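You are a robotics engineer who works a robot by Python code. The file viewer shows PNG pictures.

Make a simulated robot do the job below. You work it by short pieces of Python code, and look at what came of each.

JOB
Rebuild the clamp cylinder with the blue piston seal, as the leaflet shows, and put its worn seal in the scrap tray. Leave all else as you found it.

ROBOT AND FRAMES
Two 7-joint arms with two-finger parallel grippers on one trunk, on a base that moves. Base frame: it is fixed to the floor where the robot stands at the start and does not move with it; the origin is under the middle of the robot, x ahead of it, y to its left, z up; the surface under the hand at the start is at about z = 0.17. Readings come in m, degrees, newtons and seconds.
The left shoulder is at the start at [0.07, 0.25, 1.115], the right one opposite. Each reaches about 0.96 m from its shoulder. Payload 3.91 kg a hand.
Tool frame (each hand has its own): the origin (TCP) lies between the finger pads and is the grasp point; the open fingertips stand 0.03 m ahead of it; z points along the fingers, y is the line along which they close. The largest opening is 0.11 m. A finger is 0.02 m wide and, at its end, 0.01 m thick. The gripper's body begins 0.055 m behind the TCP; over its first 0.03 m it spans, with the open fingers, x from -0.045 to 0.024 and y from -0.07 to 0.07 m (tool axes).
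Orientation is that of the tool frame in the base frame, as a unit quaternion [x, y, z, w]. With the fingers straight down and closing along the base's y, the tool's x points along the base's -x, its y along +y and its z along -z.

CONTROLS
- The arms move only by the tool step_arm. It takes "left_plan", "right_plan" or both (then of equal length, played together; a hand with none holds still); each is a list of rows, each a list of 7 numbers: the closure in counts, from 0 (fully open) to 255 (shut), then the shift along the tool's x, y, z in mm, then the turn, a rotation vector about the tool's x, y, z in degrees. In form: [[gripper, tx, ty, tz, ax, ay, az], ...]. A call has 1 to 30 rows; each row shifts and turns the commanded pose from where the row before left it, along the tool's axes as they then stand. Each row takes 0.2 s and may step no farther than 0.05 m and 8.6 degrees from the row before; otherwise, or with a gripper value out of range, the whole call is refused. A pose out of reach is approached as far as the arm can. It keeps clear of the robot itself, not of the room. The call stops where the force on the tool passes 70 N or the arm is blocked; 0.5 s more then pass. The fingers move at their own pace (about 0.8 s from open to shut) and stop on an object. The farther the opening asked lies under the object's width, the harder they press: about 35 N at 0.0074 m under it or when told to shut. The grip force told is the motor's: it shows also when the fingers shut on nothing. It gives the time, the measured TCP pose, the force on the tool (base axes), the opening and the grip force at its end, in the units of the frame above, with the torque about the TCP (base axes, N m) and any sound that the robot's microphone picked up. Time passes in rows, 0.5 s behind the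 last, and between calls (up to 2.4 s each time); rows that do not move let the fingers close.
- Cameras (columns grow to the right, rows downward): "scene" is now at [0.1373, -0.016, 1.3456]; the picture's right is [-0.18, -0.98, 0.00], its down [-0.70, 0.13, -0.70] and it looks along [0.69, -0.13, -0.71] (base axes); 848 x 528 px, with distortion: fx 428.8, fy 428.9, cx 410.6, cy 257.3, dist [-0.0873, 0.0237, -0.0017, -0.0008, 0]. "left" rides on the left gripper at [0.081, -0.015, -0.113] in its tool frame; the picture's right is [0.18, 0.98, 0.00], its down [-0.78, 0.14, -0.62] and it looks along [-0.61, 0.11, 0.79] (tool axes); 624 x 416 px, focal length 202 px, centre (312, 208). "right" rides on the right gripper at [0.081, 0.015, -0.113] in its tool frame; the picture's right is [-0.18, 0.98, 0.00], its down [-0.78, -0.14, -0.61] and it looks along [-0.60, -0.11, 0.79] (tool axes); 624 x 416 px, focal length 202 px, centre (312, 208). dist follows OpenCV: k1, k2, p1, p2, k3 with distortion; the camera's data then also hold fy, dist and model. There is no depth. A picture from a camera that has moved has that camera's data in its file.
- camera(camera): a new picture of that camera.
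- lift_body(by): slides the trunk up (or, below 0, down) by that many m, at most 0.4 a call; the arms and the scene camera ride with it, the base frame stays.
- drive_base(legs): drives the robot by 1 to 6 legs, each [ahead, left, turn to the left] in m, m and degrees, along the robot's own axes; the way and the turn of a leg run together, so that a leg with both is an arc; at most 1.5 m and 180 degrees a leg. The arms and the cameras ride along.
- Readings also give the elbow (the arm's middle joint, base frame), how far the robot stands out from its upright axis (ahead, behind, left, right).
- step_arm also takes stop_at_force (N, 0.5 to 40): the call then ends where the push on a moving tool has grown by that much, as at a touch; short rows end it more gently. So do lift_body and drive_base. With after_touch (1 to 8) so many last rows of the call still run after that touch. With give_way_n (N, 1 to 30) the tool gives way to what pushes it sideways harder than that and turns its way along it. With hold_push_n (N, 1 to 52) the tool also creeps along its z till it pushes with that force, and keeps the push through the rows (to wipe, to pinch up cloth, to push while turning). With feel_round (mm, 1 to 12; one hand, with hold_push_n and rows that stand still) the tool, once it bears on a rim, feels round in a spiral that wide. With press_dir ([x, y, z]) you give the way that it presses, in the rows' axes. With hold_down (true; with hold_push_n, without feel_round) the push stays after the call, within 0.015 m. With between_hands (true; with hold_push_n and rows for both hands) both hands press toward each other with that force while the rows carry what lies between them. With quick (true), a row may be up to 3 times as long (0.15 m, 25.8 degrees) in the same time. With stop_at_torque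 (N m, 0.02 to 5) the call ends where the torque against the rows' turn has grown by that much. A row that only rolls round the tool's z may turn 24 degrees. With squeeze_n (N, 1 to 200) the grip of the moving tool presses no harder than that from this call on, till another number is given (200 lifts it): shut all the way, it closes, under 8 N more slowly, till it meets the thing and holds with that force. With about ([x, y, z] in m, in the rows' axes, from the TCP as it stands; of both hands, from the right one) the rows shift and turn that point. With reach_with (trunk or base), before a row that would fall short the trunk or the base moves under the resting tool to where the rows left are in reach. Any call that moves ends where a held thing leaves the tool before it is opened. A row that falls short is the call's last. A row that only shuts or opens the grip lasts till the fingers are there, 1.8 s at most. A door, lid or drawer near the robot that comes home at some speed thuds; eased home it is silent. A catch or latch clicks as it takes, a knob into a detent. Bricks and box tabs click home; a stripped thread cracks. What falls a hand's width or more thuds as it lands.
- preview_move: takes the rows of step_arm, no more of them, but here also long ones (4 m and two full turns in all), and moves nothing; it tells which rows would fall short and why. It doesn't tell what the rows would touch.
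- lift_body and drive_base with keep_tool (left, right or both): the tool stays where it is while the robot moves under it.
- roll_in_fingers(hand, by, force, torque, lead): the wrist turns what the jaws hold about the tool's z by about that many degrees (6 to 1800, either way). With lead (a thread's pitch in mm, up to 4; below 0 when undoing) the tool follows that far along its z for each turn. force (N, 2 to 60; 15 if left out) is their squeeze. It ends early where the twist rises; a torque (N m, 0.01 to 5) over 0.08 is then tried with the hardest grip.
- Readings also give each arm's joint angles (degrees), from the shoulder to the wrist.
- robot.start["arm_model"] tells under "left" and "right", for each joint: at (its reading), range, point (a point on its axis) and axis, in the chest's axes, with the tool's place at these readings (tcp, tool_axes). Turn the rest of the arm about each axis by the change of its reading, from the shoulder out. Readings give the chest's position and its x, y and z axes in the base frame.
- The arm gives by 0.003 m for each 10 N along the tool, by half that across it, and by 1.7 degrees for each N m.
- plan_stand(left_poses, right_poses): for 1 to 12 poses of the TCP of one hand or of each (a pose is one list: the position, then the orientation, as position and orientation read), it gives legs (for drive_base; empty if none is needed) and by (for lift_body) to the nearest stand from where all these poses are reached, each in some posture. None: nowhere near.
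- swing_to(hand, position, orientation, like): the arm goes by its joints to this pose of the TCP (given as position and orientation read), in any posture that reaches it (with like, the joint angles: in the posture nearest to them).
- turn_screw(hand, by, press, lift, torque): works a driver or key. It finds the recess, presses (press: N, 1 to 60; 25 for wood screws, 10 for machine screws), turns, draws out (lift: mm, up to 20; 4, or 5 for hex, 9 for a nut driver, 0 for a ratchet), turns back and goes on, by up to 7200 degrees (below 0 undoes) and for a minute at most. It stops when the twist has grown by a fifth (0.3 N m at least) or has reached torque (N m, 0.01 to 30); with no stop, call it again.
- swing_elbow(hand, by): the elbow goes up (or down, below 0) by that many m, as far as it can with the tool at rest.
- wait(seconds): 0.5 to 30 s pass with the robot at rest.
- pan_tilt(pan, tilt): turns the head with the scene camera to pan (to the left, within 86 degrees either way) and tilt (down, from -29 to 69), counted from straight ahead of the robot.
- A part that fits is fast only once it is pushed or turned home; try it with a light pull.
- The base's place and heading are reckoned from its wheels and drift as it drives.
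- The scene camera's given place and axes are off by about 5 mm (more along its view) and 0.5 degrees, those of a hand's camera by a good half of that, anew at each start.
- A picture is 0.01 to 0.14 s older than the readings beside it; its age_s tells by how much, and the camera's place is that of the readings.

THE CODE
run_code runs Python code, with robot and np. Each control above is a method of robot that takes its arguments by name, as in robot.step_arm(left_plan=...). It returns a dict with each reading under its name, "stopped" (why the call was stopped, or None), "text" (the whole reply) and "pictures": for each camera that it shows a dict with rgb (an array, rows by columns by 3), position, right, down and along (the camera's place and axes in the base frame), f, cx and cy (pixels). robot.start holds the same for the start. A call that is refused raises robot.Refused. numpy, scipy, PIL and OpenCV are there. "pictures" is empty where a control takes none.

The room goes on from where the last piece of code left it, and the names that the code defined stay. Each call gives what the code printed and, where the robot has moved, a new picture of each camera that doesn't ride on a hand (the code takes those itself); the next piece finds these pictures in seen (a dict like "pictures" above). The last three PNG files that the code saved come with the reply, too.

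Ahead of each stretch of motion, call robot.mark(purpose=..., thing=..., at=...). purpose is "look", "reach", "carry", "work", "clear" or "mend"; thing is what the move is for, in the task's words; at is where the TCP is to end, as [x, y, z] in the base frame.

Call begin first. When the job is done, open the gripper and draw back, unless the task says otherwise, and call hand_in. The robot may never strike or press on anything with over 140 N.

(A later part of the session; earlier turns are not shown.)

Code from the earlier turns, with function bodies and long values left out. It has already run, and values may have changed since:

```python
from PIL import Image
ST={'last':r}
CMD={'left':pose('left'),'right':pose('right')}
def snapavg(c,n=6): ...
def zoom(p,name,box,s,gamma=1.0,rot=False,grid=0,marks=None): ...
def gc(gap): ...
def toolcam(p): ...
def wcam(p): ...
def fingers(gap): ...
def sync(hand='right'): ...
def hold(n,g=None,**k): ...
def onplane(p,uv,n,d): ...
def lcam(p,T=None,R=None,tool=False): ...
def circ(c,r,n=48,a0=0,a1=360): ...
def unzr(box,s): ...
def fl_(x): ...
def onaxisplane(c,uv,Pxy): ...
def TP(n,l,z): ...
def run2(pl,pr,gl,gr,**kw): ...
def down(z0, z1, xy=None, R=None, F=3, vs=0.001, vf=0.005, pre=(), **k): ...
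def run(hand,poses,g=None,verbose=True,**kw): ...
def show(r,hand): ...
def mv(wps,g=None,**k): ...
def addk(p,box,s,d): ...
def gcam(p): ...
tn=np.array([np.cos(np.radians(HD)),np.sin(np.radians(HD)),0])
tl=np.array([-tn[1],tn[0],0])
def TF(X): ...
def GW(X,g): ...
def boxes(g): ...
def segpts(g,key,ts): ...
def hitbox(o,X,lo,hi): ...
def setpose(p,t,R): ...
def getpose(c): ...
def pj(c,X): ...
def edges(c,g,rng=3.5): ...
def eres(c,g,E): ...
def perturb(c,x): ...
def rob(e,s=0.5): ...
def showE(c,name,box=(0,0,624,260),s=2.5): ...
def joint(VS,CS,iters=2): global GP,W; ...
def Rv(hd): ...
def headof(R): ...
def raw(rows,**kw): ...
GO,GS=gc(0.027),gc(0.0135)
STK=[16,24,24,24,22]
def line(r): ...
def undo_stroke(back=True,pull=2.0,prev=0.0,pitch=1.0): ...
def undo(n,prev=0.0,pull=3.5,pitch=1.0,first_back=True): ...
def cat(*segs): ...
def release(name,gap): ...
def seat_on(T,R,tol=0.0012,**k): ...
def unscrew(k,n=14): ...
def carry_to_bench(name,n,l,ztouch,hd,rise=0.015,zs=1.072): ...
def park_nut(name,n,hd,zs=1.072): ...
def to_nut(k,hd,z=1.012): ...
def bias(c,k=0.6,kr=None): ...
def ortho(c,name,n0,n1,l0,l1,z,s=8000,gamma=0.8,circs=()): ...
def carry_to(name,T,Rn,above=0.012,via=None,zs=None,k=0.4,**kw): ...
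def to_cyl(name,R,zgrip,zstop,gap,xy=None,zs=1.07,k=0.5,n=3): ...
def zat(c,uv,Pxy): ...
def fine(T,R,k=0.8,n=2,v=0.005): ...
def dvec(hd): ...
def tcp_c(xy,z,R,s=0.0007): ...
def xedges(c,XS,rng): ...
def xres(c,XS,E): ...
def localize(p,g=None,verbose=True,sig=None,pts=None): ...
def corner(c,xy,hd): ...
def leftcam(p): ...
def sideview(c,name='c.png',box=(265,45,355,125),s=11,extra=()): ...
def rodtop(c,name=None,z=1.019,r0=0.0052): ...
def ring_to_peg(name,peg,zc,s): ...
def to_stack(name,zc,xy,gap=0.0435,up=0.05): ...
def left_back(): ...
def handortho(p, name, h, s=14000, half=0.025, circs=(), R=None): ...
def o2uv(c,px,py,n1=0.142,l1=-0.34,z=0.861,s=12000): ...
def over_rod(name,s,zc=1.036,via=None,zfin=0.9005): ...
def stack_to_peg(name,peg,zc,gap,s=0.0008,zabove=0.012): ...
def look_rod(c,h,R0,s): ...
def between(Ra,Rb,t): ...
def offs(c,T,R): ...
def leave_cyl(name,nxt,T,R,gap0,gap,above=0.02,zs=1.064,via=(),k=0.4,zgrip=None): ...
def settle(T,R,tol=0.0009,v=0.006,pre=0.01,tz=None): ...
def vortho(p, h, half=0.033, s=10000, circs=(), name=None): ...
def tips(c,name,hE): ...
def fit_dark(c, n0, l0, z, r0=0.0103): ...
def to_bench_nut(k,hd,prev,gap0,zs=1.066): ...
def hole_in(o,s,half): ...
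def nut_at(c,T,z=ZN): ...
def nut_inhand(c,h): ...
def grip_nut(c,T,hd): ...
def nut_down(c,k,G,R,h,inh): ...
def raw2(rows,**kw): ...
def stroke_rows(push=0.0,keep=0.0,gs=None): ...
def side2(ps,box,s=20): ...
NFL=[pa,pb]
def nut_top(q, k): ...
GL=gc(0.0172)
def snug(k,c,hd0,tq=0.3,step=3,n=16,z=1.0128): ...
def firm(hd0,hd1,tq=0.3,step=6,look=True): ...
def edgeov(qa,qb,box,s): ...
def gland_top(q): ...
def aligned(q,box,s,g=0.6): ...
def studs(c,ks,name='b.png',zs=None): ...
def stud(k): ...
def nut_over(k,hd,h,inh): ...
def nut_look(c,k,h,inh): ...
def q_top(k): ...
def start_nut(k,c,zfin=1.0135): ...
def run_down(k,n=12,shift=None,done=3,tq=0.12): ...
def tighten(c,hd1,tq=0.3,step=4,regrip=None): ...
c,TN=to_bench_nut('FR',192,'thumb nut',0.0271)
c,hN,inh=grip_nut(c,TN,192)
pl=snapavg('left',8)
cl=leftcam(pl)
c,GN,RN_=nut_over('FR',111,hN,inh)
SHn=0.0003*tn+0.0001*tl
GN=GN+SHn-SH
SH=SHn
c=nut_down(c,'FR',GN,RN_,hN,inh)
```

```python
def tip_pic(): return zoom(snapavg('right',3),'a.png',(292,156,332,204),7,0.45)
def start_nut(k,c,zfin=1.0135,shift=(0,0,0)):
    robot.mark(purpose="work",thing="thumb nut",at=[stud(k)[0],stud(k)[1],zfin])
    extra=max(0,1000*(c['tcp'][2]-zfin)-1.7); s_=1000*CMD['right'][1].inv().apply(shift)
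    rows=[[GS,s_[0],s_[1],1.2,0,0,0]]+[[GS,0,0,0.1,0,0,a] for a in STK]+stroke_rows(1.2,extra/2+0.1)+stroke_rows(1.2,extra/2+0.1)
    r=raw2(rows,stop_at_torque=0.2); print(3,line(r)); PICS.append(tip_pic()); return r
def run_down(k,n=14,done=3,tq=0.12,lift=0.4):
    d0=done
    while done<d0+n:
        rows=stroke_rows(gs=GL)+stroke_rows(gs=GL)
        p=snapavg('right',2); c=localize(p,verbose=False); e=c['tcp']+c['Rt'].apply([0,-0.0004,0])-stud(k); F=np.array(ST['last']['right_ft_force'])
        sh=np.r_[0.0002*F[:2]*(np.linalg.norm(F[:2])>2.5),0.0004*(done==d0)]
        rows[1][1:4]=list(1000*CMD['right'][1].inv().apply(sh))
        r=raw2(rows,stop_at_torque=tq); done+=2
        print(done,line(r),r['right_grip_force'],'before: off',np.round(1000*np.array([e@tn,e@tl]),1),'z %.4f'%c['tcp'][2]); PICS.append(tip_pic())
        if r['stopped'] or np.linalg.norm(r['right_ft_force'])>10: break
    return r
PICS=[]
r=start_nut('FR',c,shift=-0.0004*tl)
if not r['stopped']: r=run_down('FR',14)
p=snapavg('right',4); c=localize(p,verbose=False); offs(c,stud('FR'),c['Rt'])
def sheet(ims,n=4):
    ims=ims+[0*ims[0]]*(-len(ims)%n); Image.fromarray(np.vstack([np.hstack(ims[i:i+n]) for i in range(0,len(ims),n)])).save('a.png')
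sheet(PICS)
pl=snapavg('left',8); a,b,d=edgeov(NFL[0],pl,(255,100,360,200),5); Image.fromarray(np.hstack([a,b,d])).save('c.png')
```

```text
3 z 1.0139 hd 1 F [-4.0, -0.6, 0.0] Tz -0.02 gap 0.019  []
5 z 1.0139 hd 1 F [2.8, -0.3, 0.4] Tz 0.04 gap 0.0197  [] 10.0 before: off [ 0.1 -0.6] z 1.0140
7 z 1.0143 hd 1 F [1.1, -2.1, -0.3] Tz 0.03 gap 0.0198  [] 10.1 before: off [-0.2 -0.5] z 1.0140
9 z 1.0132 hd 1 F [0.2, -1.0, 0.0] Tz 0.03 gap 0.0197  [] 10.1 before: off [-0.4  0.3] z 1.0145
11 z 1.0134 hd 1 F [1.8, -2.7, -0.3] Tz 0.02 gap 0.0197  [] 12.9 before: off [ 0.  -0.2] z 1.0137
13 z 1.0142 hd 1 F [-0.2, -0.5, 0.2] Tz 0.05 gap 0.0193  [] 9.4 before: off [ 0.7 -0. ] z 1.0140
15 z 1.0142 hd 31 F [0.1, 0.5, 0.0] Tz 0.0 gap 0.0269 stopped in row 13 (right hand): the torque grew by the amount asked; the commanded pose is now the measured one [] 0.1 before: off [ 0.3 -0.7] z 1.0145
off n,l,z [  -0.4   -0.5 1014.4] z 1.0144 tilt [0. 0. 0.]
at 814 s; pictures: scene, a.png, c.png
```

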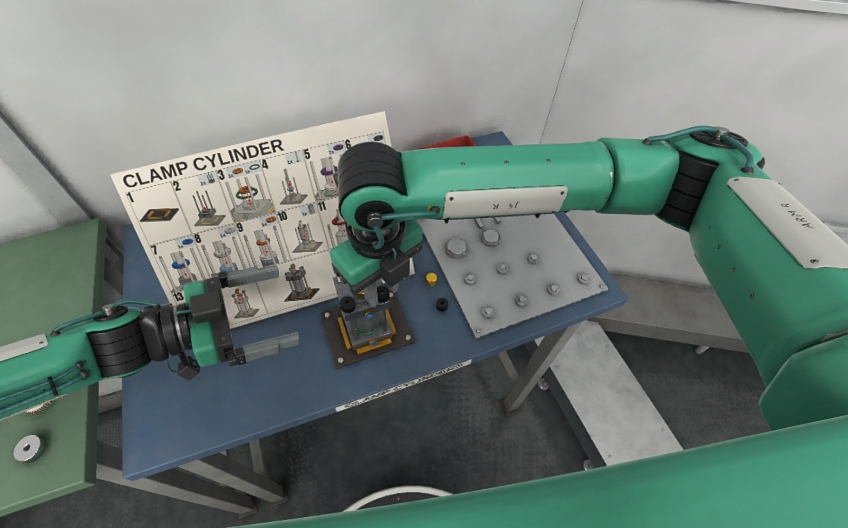

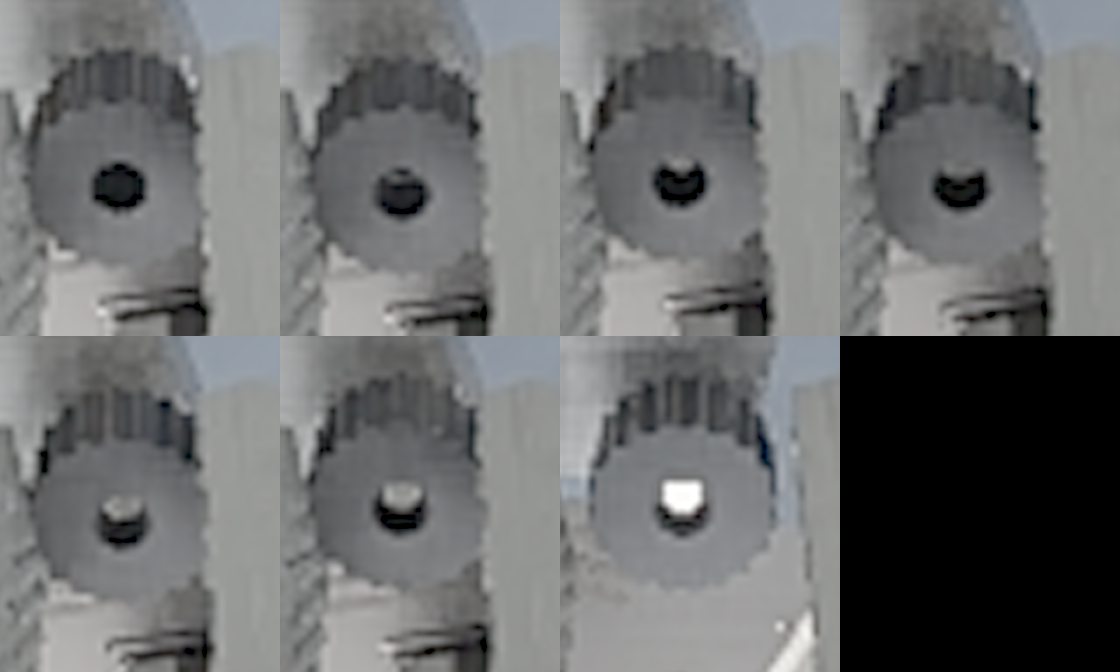

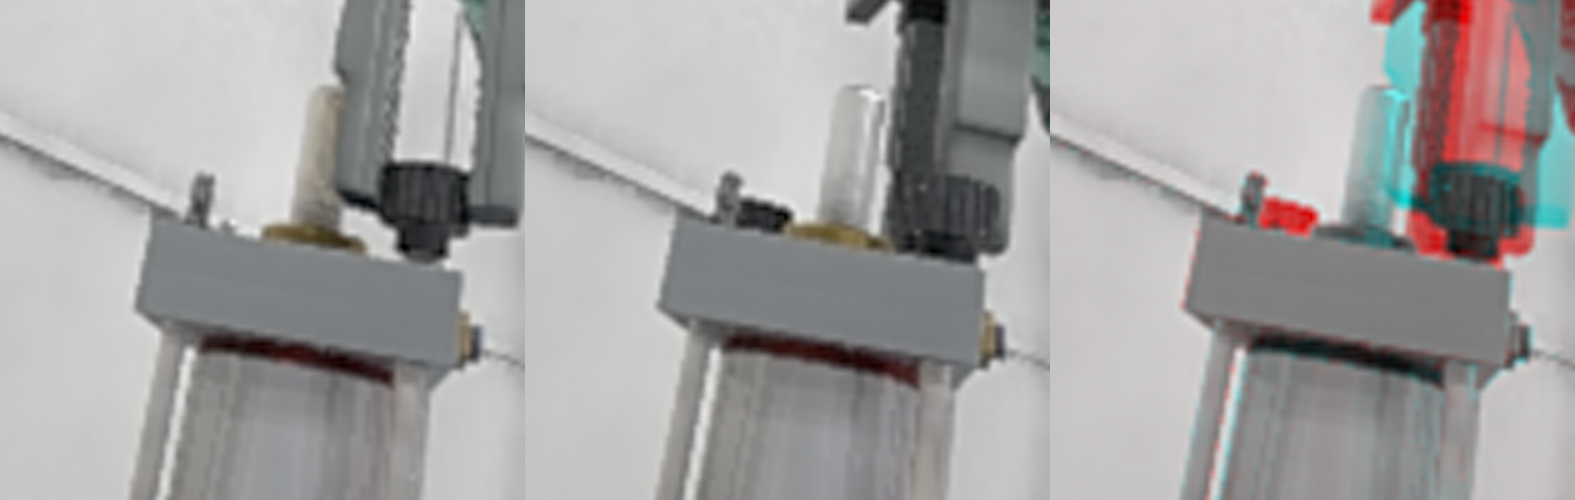

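```python
def regrip(k,c,hd0,z=1.0133):
    if ST['last']['stopped']: CMD['right']=(c['tcp'].copy(),c['Rt'])
    P_,R_=CMD['right']; h=(headof(R_)+30)%360-30; a=h-hd0; m=max(1,int(np.ceil(abs(a)/23)))
    d=1000*R_.inv().apply([0,0,z-c['tcp'][2]])
    rows=([[GO,0,0,0,0,0,0]] if ST['last']['right_finger_gap']<0.025 else [])+[[GO,0,0,d[2]/m,0,0,a/m]]*m
    return raw2(rows)
r=regrip('FR',c,105)
r,c=tighten(c,2); offs(c,stud('FR'),c['Rt'])
```

```text
z 1.0134 hd 45 F [0.4, 0.9, 0.0] Tz -0.07 gap 0.0191 stopped in row 16 (right hand): the torque grew by the amount asked; the commanded pose is now the measured one [] 29.6 turned 59.7
off n,l,z [  -1.    -0.7 1013.8] z 1.0138 tilt [0. 0. 0.]
at 822 s; pictures: scene, a.png, c.png
```

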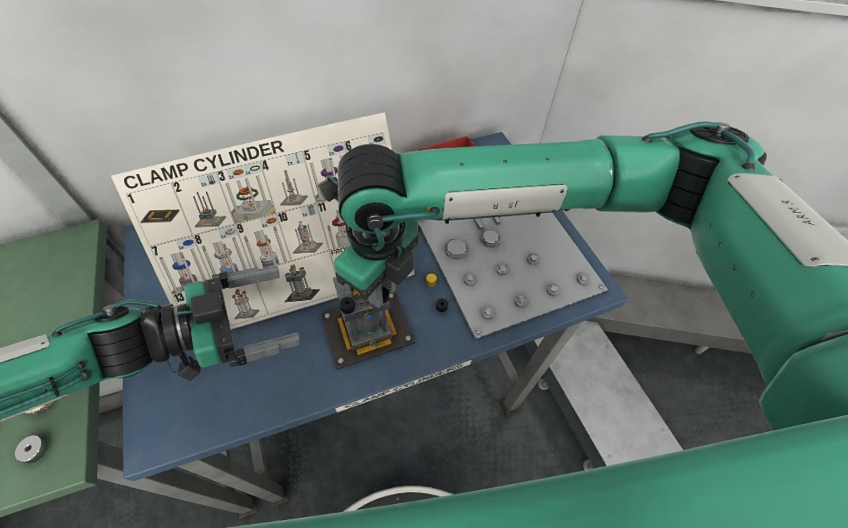

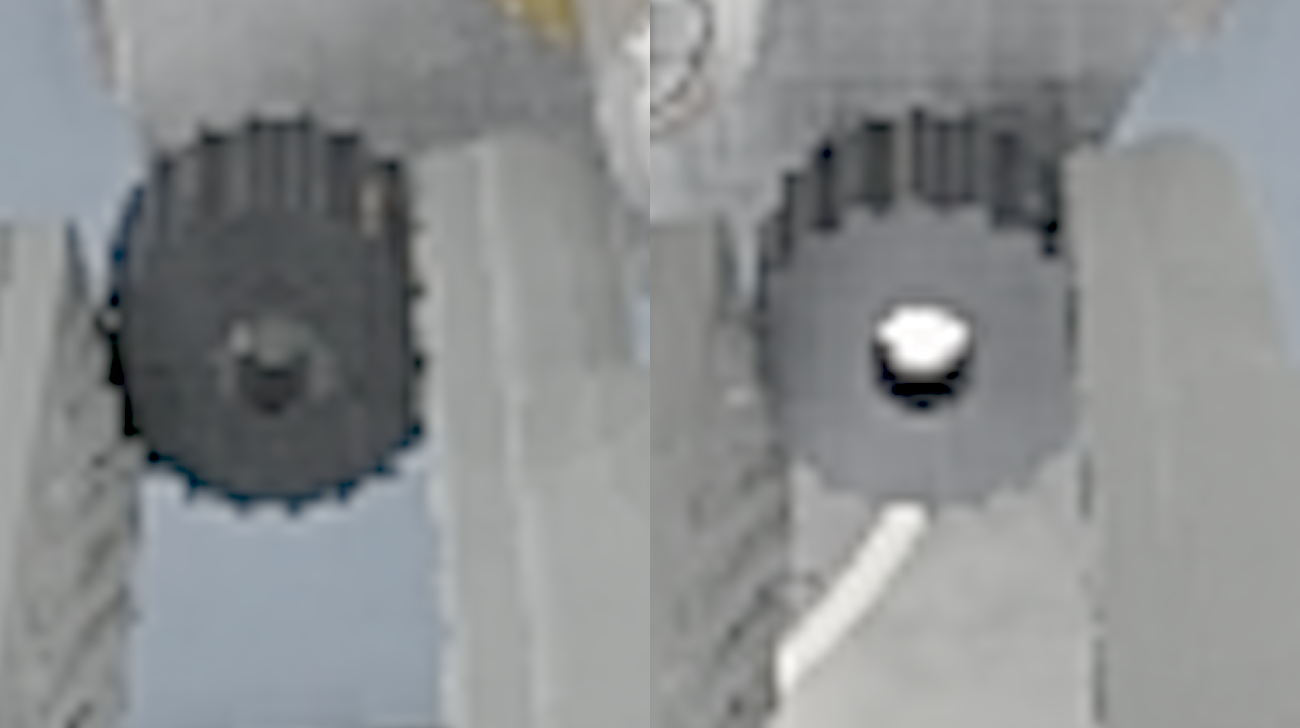

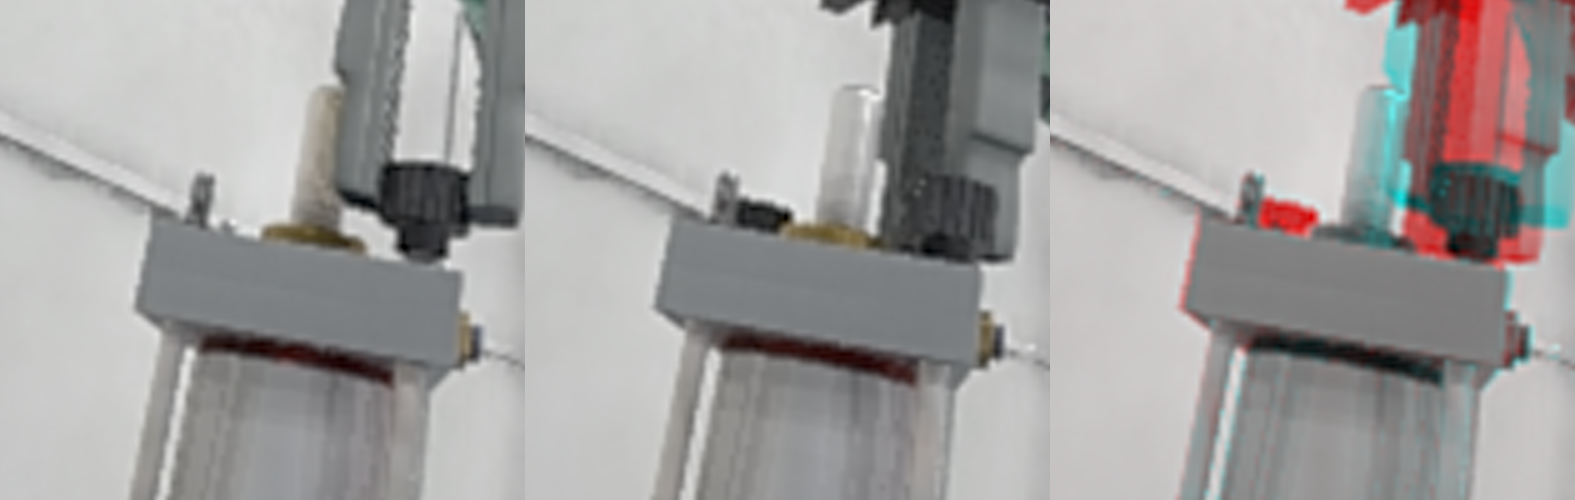

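```python
CMD['right']=(c['tcp'].copy(),c['Rt'])
c,TN=to_bench_nut('BL',12,'thumb nut',0.0271)
c,hN,inh=grip_nut(c,TN,12); print(hN)
pl=snapavg('left',8); cl=leftcam(pl)
zoom(pl,'c.png',(258,135,338,180),14,0.6,rot=True,marks=[pj(cl,circ(stud('BL')+[0,0,0.9852],0.002))[0]]+[pj(cl,circ(stud(k)+[0,0,0.990],0.0103))[0] for k in('FL','BR')])
```

```text
t 825.4 stopped False | pos [0.5131 0.1146 0.8962] head 12.3 el 89.8 | F [0.5, 0.1, 0.0] T [0.03, 0.01, -0.02] gap 0.0312 grip 0.0 | J [  61   35  -90  104 -118   80   59] chest z 1.3233
   meas-cmd mm [ 1.7 -1.7 -1.3] deg [ 0.02 -0.23  0.29]
loc 341 n 234 mad 0.12 tcp [0.5135 0.1146 0.8965] true-read [0.4 0.  0.3] sd [0.3 0.2 0.2]
bias [ 2.14 -1.65 -1.04  0.08 -0.22  0.21]
nut at dn,dl,hole mm [-0.6  1.   6. ]
off n,l,z [ 0.3 -0.9  0.3] z 0.8798 tilt [ 0.07 -0.28  0.21]
t 827.8 stopped False | pos [0.5101 0.1174 0.8799] head 12.3 el 89.8 | F [-0.5, 0.3, -1.8] T [-0.01, -0.01, 0.01] gap 0.0193 grip 27.7 | J [  60   34  -91  103 -119   79   59] chest z 1.3233
   meas-cmd mm [-0.5  0.3  0.4] deg [-0.09 -0.24  0.29]
off n,l,z [-0.1 -0.6  0.5] z 0.8800 tilt [ 0.02 -0.2   0.19]
in hand x,y,hole mm [-0.2 -0.5  6.2]
0.021592728691791185
left shift [-0.03 -0.03]
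at 828 s; pictures: scene, a.png, c.png
```

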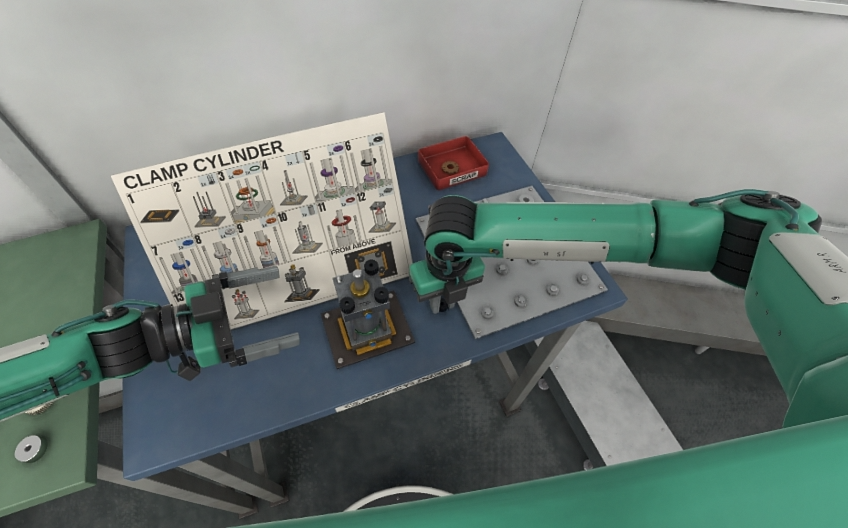

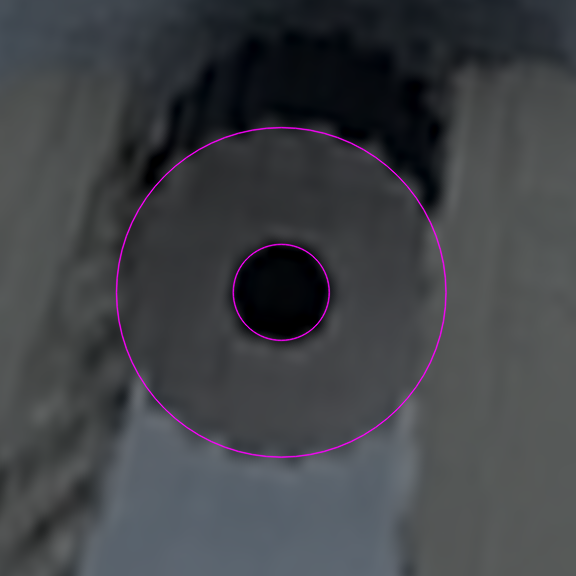

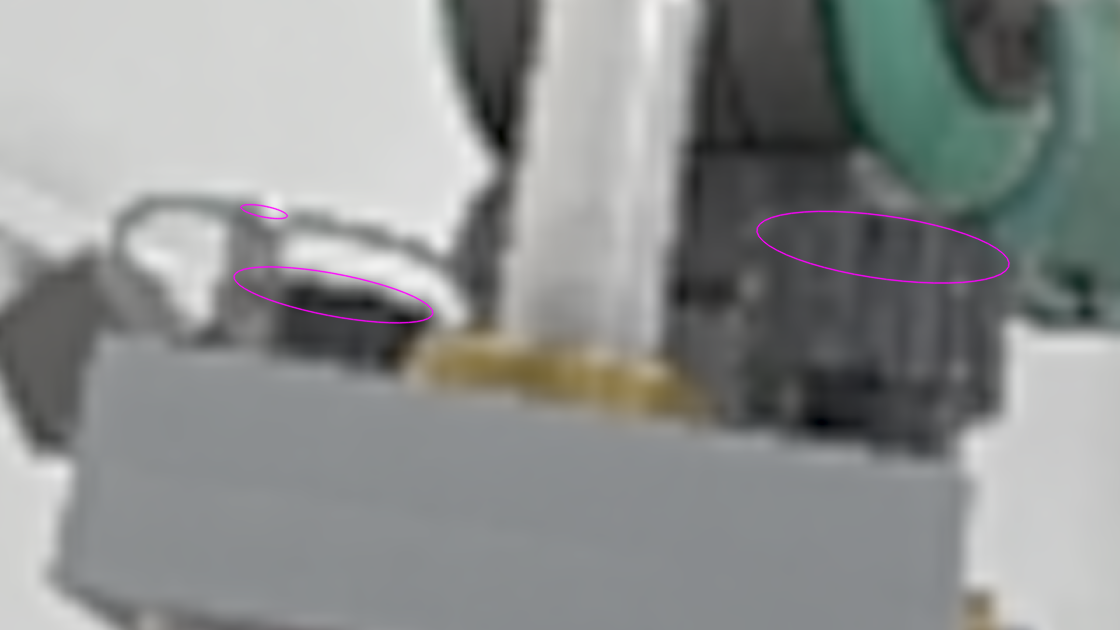

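```python
SH=0.0006*tn+0.0001*tl
c,GN,RN_=nut_over('BL',111,hN,inh)
```

```text
off n,l,z [0.3 0.3 0.3] z 1.0406 tilt [0.21 0.11 0.17]
off n,l,z [-0.9 -0.  -0.4] z 1.0279 tilt [ 0.15 -0.23  0.09]
[77.2, 13.2, -90.8, 99.6, -103.4, 88.3, -24.5]
left shift [-0.1   0.06]
at 833 s; pictures: scene, b.png, c.png, a.png
```

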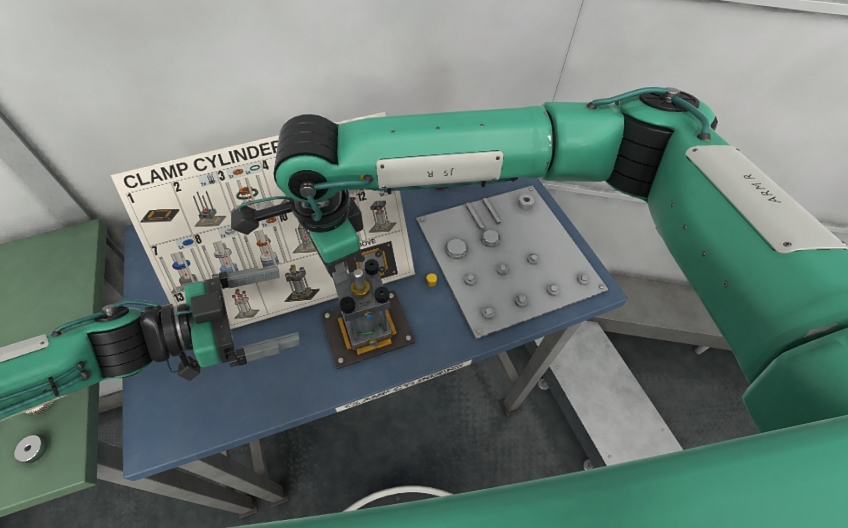

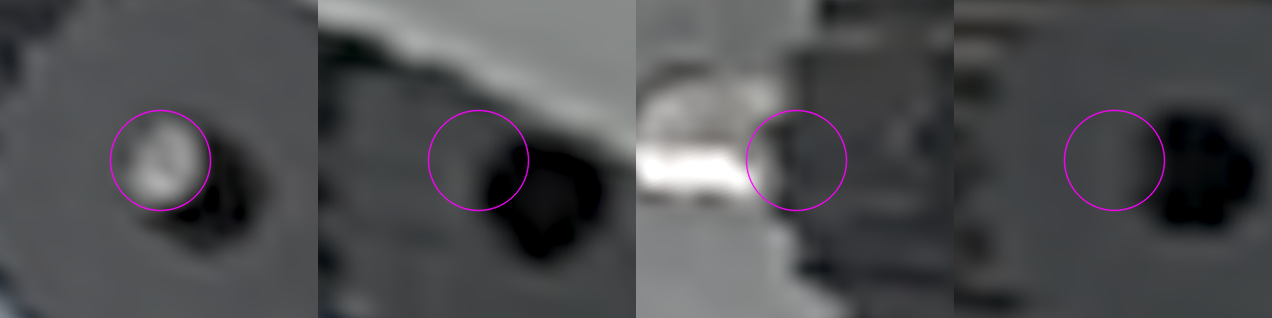

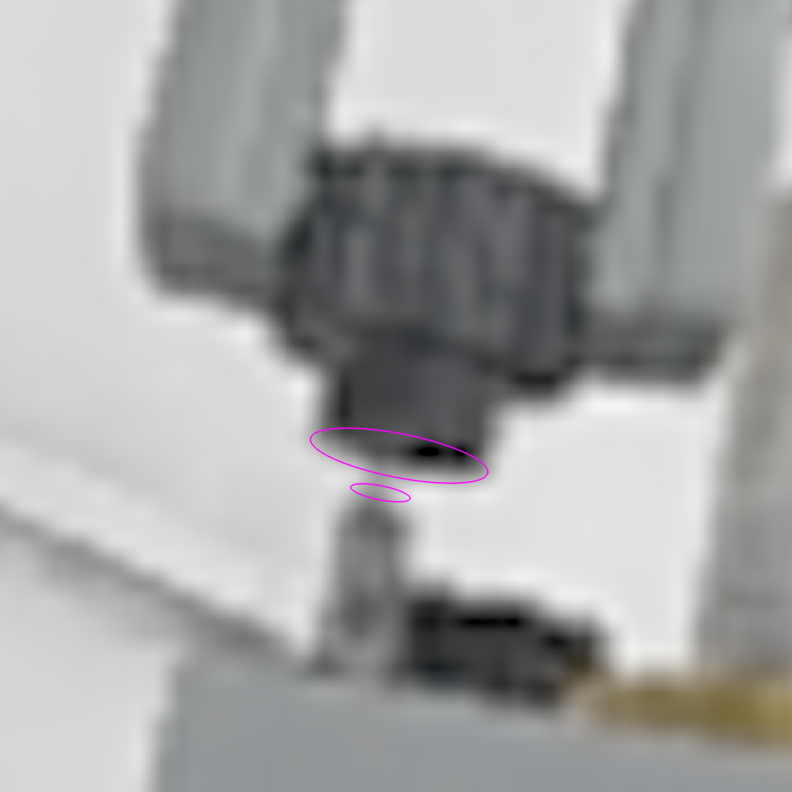

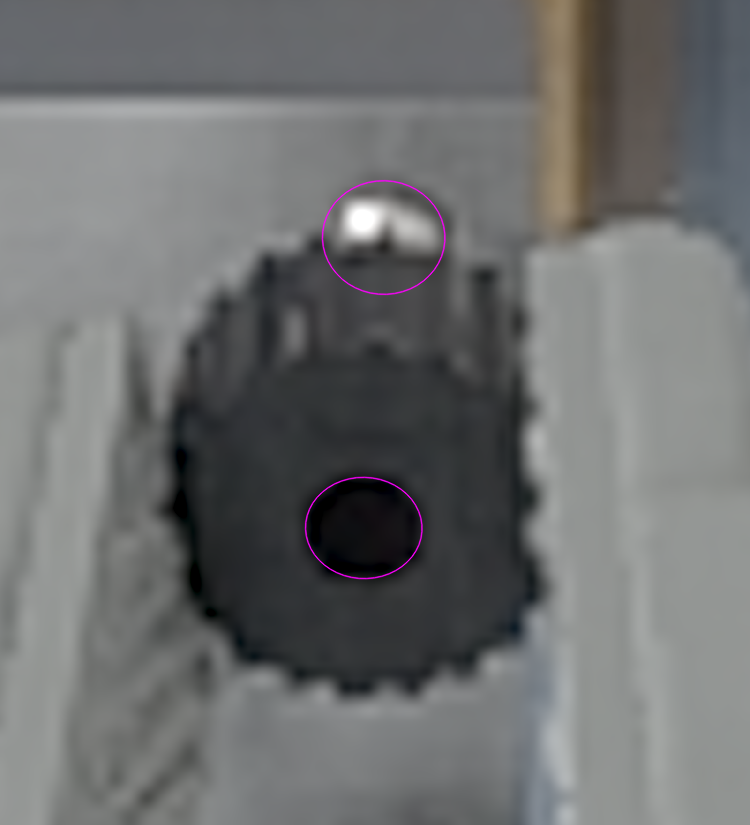

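```python
dS=0.0005*tn-0.0002*tl; GN=GN+dS; SH=SH+0.0003*tn-0.0002*tl
c=nut_down(c,'BL',GN,RN_,hN,inh)
```

```text
t 835.0 stopped True | pos [0.5095 0.2855 1.0247] head 110.9 el 90.0 | F [0.6, -0.6, 0.2] T [-0.02, -0.03, 0.0] gap 0.0194 grip 27.8 | J [  77   13  -91   99 -103   88  -25] chest z 1.3229
   >> stopped in row 7 (right hand): the force on the tool changed by as much as was asked; the commanded pose now lies on the row's line, as far along as the tool got
   meas-cmd mm [-1.  -0.1  0. ] deg [-0.12  0.22 -0.06]
off n,l,z [-0.4  0.6 -3.5] z 1.0248 tilt [-0.11  0.21 -0.01]
nut bottom z 0.9852
left shift [-0.55  0.43]
at 835 s; pictures: scene, c.png, a.png
```

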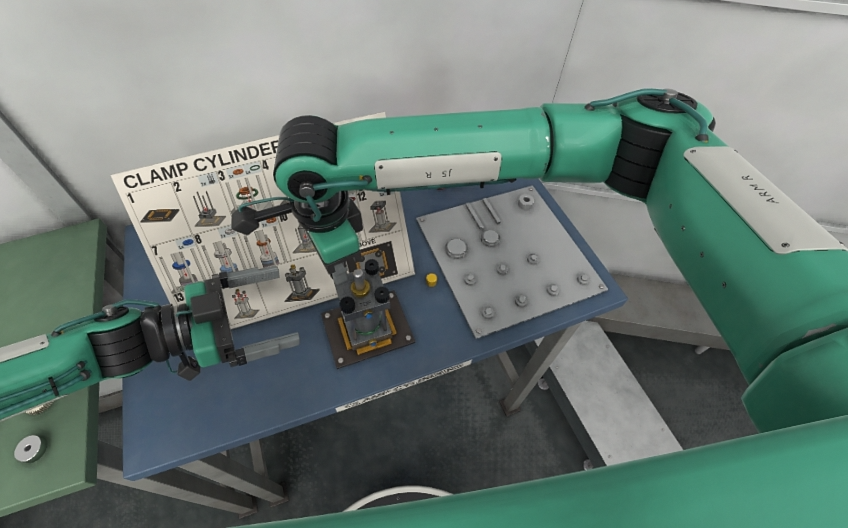

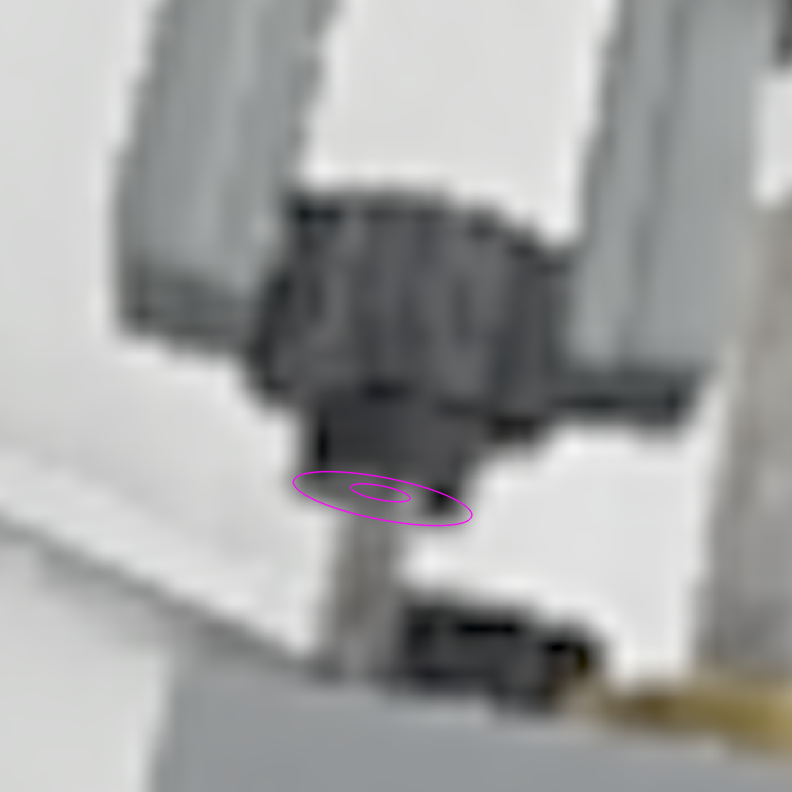

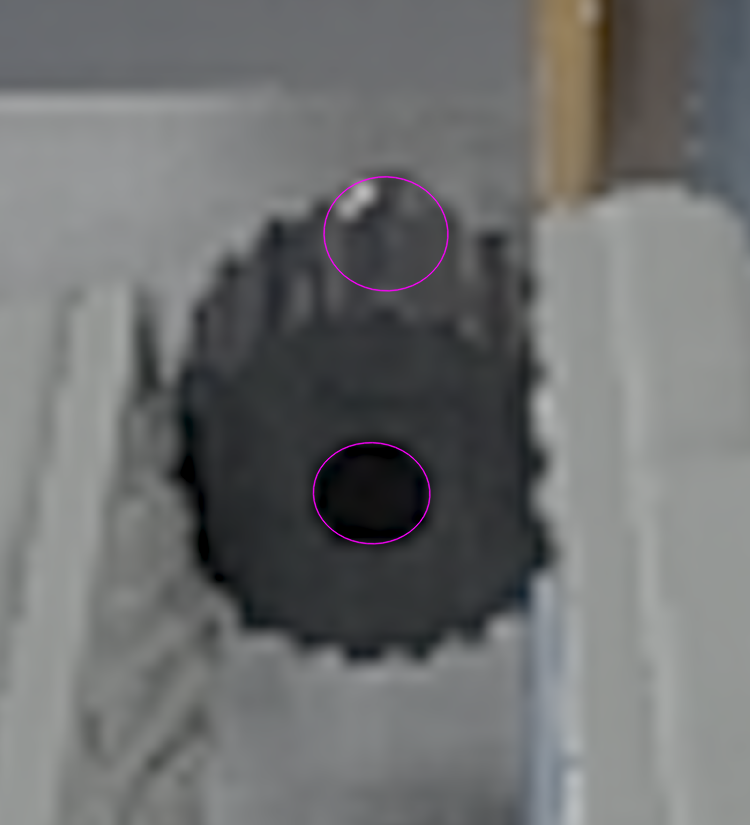

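```python
P0,R0_=CMD['right']; P1=P0+0.0007*tn-0.0007*tl
zs=[0.001,0.001]+list(np.arange(0,-0.0125,-0.001))
r=run('right',[(P1+[0,0,z],R0_) for z in zs],stop_at_force=3.5)
p=snapavg('right',5); c=localize(p,verbose=False); offs(c,GN,RN_); print('nut bottom z %.4f'%(c['tcp'][2]-hN-0.018)); nut_look(c,'BL',hN,inh)
```

```text
t 836.3 stopped True | pos [0.512  0.2866 1.026 ] head 110.9 el 90.0 | F [0.2, -0.5, -0.1] T [-0.03, 0.0, 0.0] gap 0.0194 grip 27.2 | J [  77   13  -91   99 -103   88  -25] chest z 1.3229
   >> stopped in row 4 (right hand): the force on the tool changed by as much as was asked; the commanded pose now lies on the row's line, as far along as the tool got
   meas-cmd mm [0.7 1.5 0.3] deg [-0.15  0.38 -0.06]
off n,l,z [ 1.6  0.8 -2.9] z 1.0254 tilt [-0.14  0.38 -0.06]
nut bottom z 0.9858
left shift [-0.42  0.28]
at 836 s; pictures: scene, c.png, a.png
```

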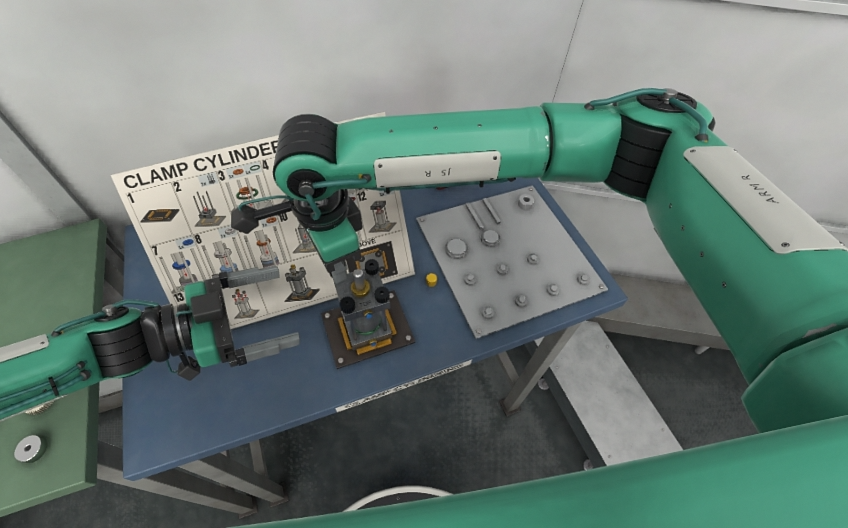

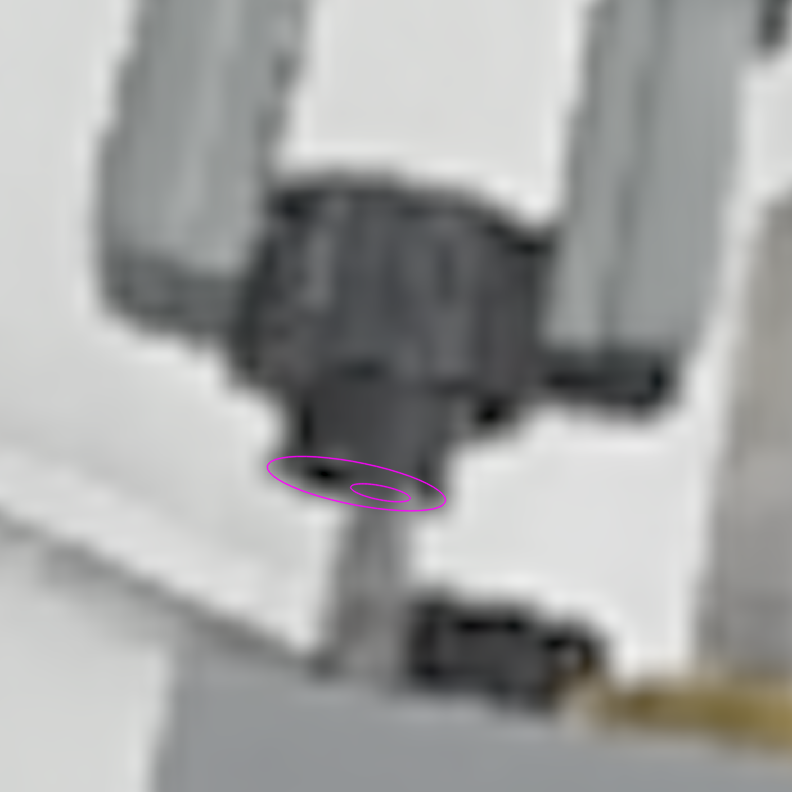

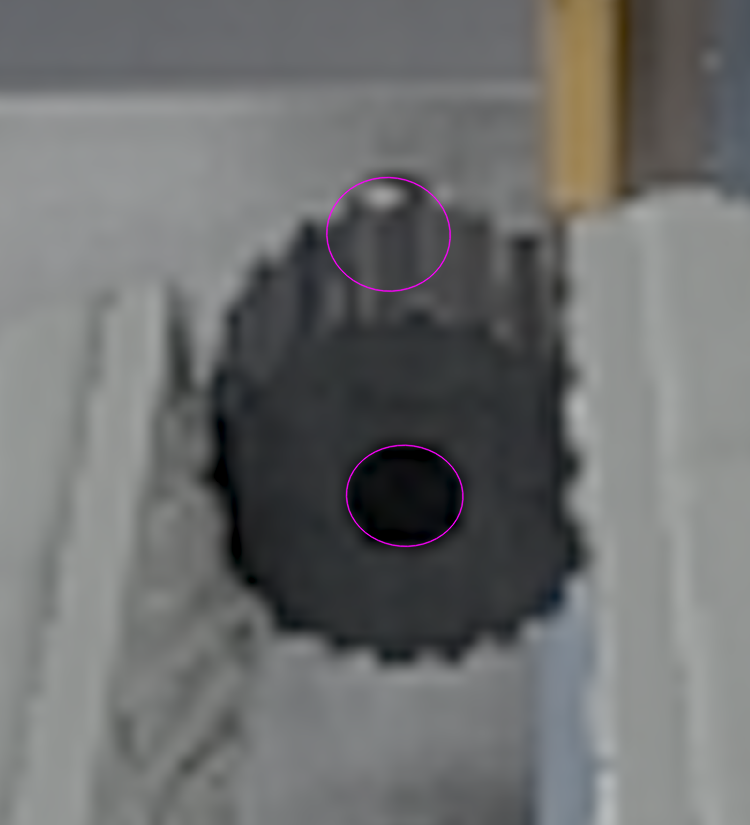

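```python
print(line(ST['last']), np.round(CMD['right'][0],4))
P0,R0_=CMD['right']; P1=P0-0.0007*tn-0.0006*tl+[0,0,0.0005]
r=run('right',[(P1,R0_)]*2)
p=snapavg('right',6); c=localize(p,verbose=False); offs(c,GN,RN_); print('nut bottom z %.4f'%(c['tcp'][2]-hN-0.018)); nut_look(c,'BL',hN,inh)
```

```text
z 1.0260 hd 111 F [0.2, -0.5, -0.1] Tz 0.0 gap 0.0194 stopped in row 4 (right hand): the force on the tool changed by as much as was asked; the commanded pose now lies on the row's line, as far along as the tool got [] [0.5113 0.2851 1.0257]
t 837.1 stopped False | pos [0.5107 0.2857 1.0254] head 110.9 el 90.0 | F [0.0, -0.6, -1.1] T [0.02, 0.0, 0.01] gap 0.0194 grip 27.7 | J [  77   13  -91   99 -103   88  -25] chest z 1.3229
   meas-cmd mm [-0.   1.3 -0.8] deg [-0.12  0.22 -0.06]
off n,l,z [ 0.3  0.4 -2.8] z 1.0255 tilt [-0.11  0.23 -0.03]
nut bottom z 0.9859
left shift [-0.31  0.1 ]
at 837 s; pictures: scene, c.png, a.png
```

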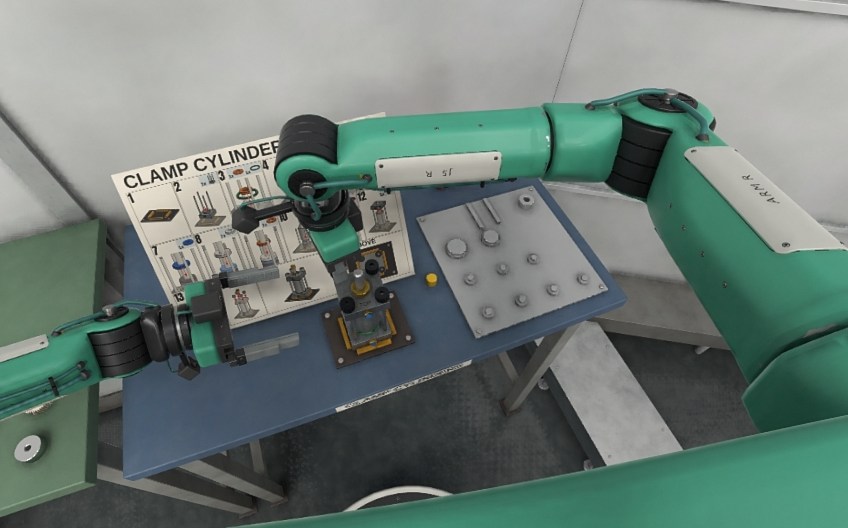

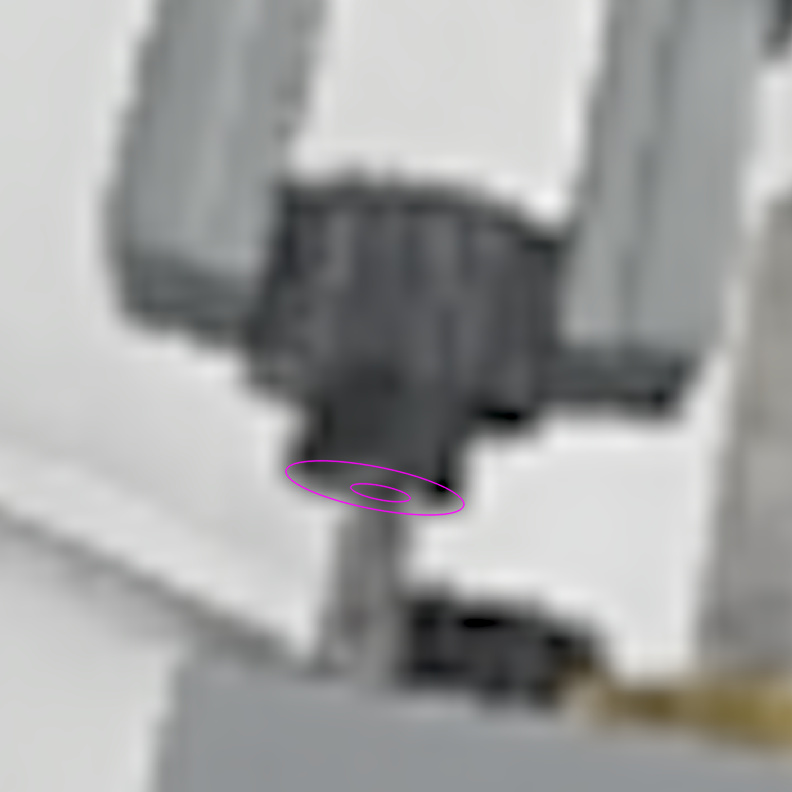

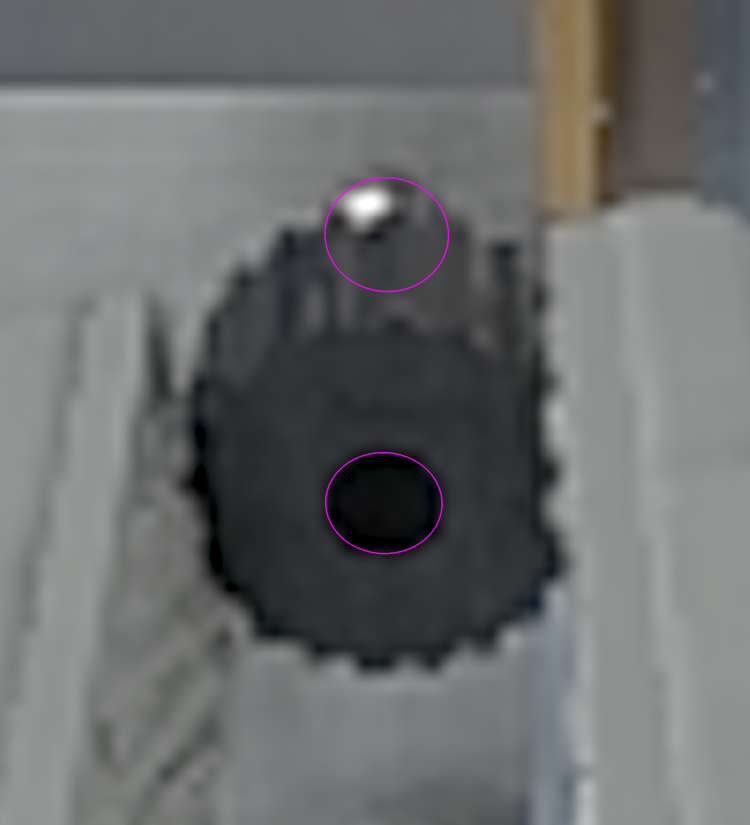

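```python
P0,R0_=CMD['right']; P1=P0-0.0002*tl
zs=list(np.arange(-0.0007,-0.0135,-0.0009))
r=run('right',[(P1+[0,0,z],R0_) for z in zs],stop_at_force=3.5)
p=snapavg('right',5); c=localize(p,verbose=False); offs(c,GN,RN_); print('nut bottom z %.4f'%(c['tcp'][2]-hN-0.018)); nut_look(c,'BL',hN,inh)
```

```text
t 840.6 stopped True | pos [0.5112 0.2837 1.0155] head 110.9 el 90.0 | F [-0.2, 0.6, -0.1] T [0.01, -0.02, -0.01] gap 0.0194 grip 27.6 | J [  76   13  -92   99 -104   88  -25] chest z 1.3229
   >> stopped in row 15 (right hand): the force on the tool changed by as much as was asked; the commanded pose now lies on the row's line, as far along as the tool got
   meas-cmd mm [ 0.4 -0.5  0. ] deg [-0.12  0.22 -0.06]
off n,l,z [ -0.   -0.6 -13.1] z 1.0151 tilt [-0.07  0.26 -0.05]
nut bottom z 0.9756
left shift [-0.06  0.22]
at 841 s; pictures: scene, c.png, a.png
```

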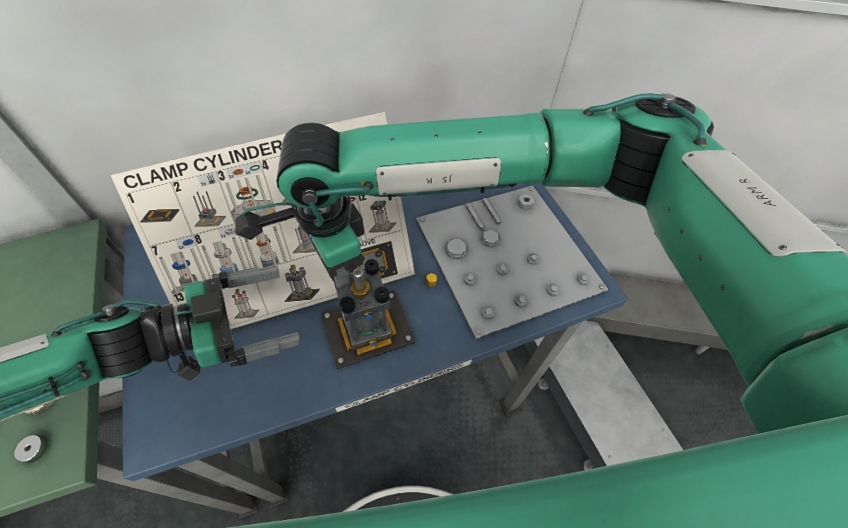

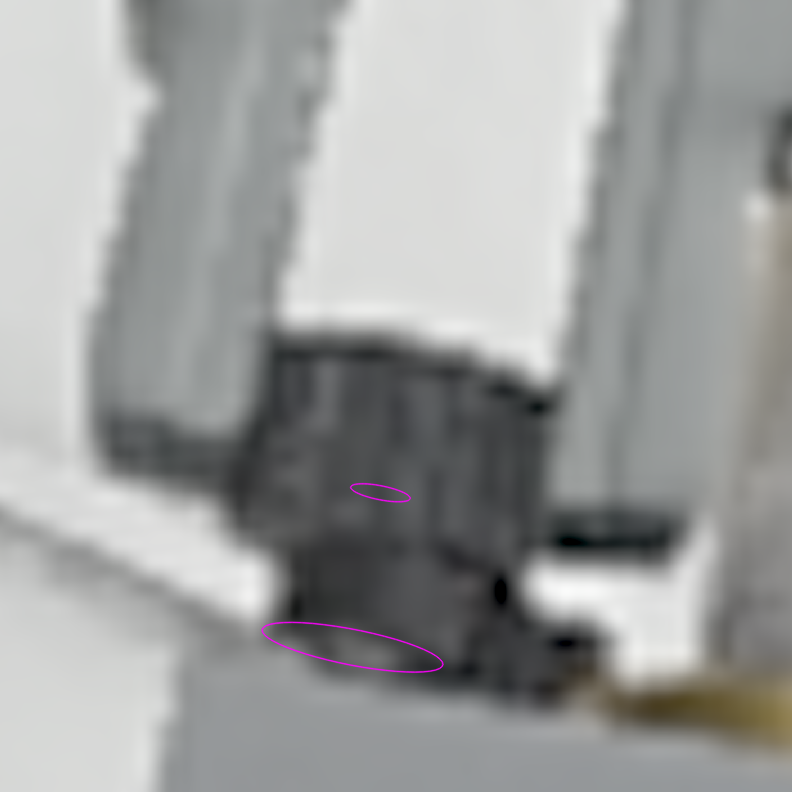

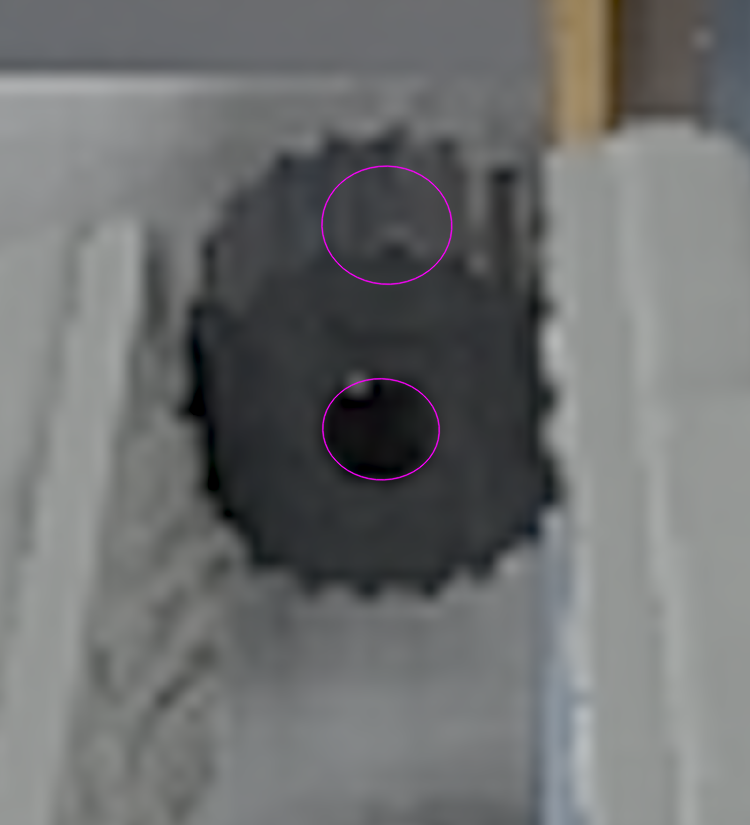

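```python
PICS=[]
r=start_nut('BL',c)
if not r['stopped']: r=run_down('BL',14)
p=snapavg('right',4); c=localize(p,verbose=False); offs(c,stud('BL'),c['Rt'])
sheet(PICS)
pl=snapavg('left',8); a,b,d=edgeov(NFL[0],pl,(255,100,360,200),5); Image.fromarray(np.hstack([a,b,d])).save('c.png')
```

```text
3 z 1.0154 hd 1 F [-1.6, -0.6, 2.2] Tz 0.03 gap 0.0197  []
5 z 1.0139 hd 1 F [-2.0, 0.0, -0.4] Tz 0.04 gap 0.0201  [] 13.8 before: off [-0.1 -0.1] z 1.0144
7 z 1.0144 hd 1 F [-0.4, -0.1, 0.2] Tz 0.04 gap 0.0201  [] 13.4 before: off [ 0.2 -0. ] z 1.0133
9 z 1.0142 hd 1 F [-0.9, 0.7, 0.8] Tz -0.01 gap 0.0201  [] 13.4 before: off [-0.1 -0. ] z 1.0138
11 z 1.0139 hd 1 F [0.3, -0.2, 0.1] Tz 0.04 gap 0.0201  [] 14.1 before: off [-0.3  0.1] z 1.0136
13 z 1.0126 hd 1 F [-2.5, 0.2, -0.3] Tz 0.0 gap 0.0199  [] 13.5 before: off [ 0.5 -0.4] z 1.0140
15 z 1.0125 hd 48 F [0.6, -0.4, 0.2] Tz -0.03 gap 0.0196 stopped in row 12 (right hand): the torque grew by the amount asked; the commanded pose is now the measured one [] 12.4 before: off [-0.2 -0.1] z 1.0140
off n,l,z [   0.4   -0.6 1013.9] z 1.0139 tilt [0. 0. 0.]
at 886 s; pictures: scene, a.png, c.png
```

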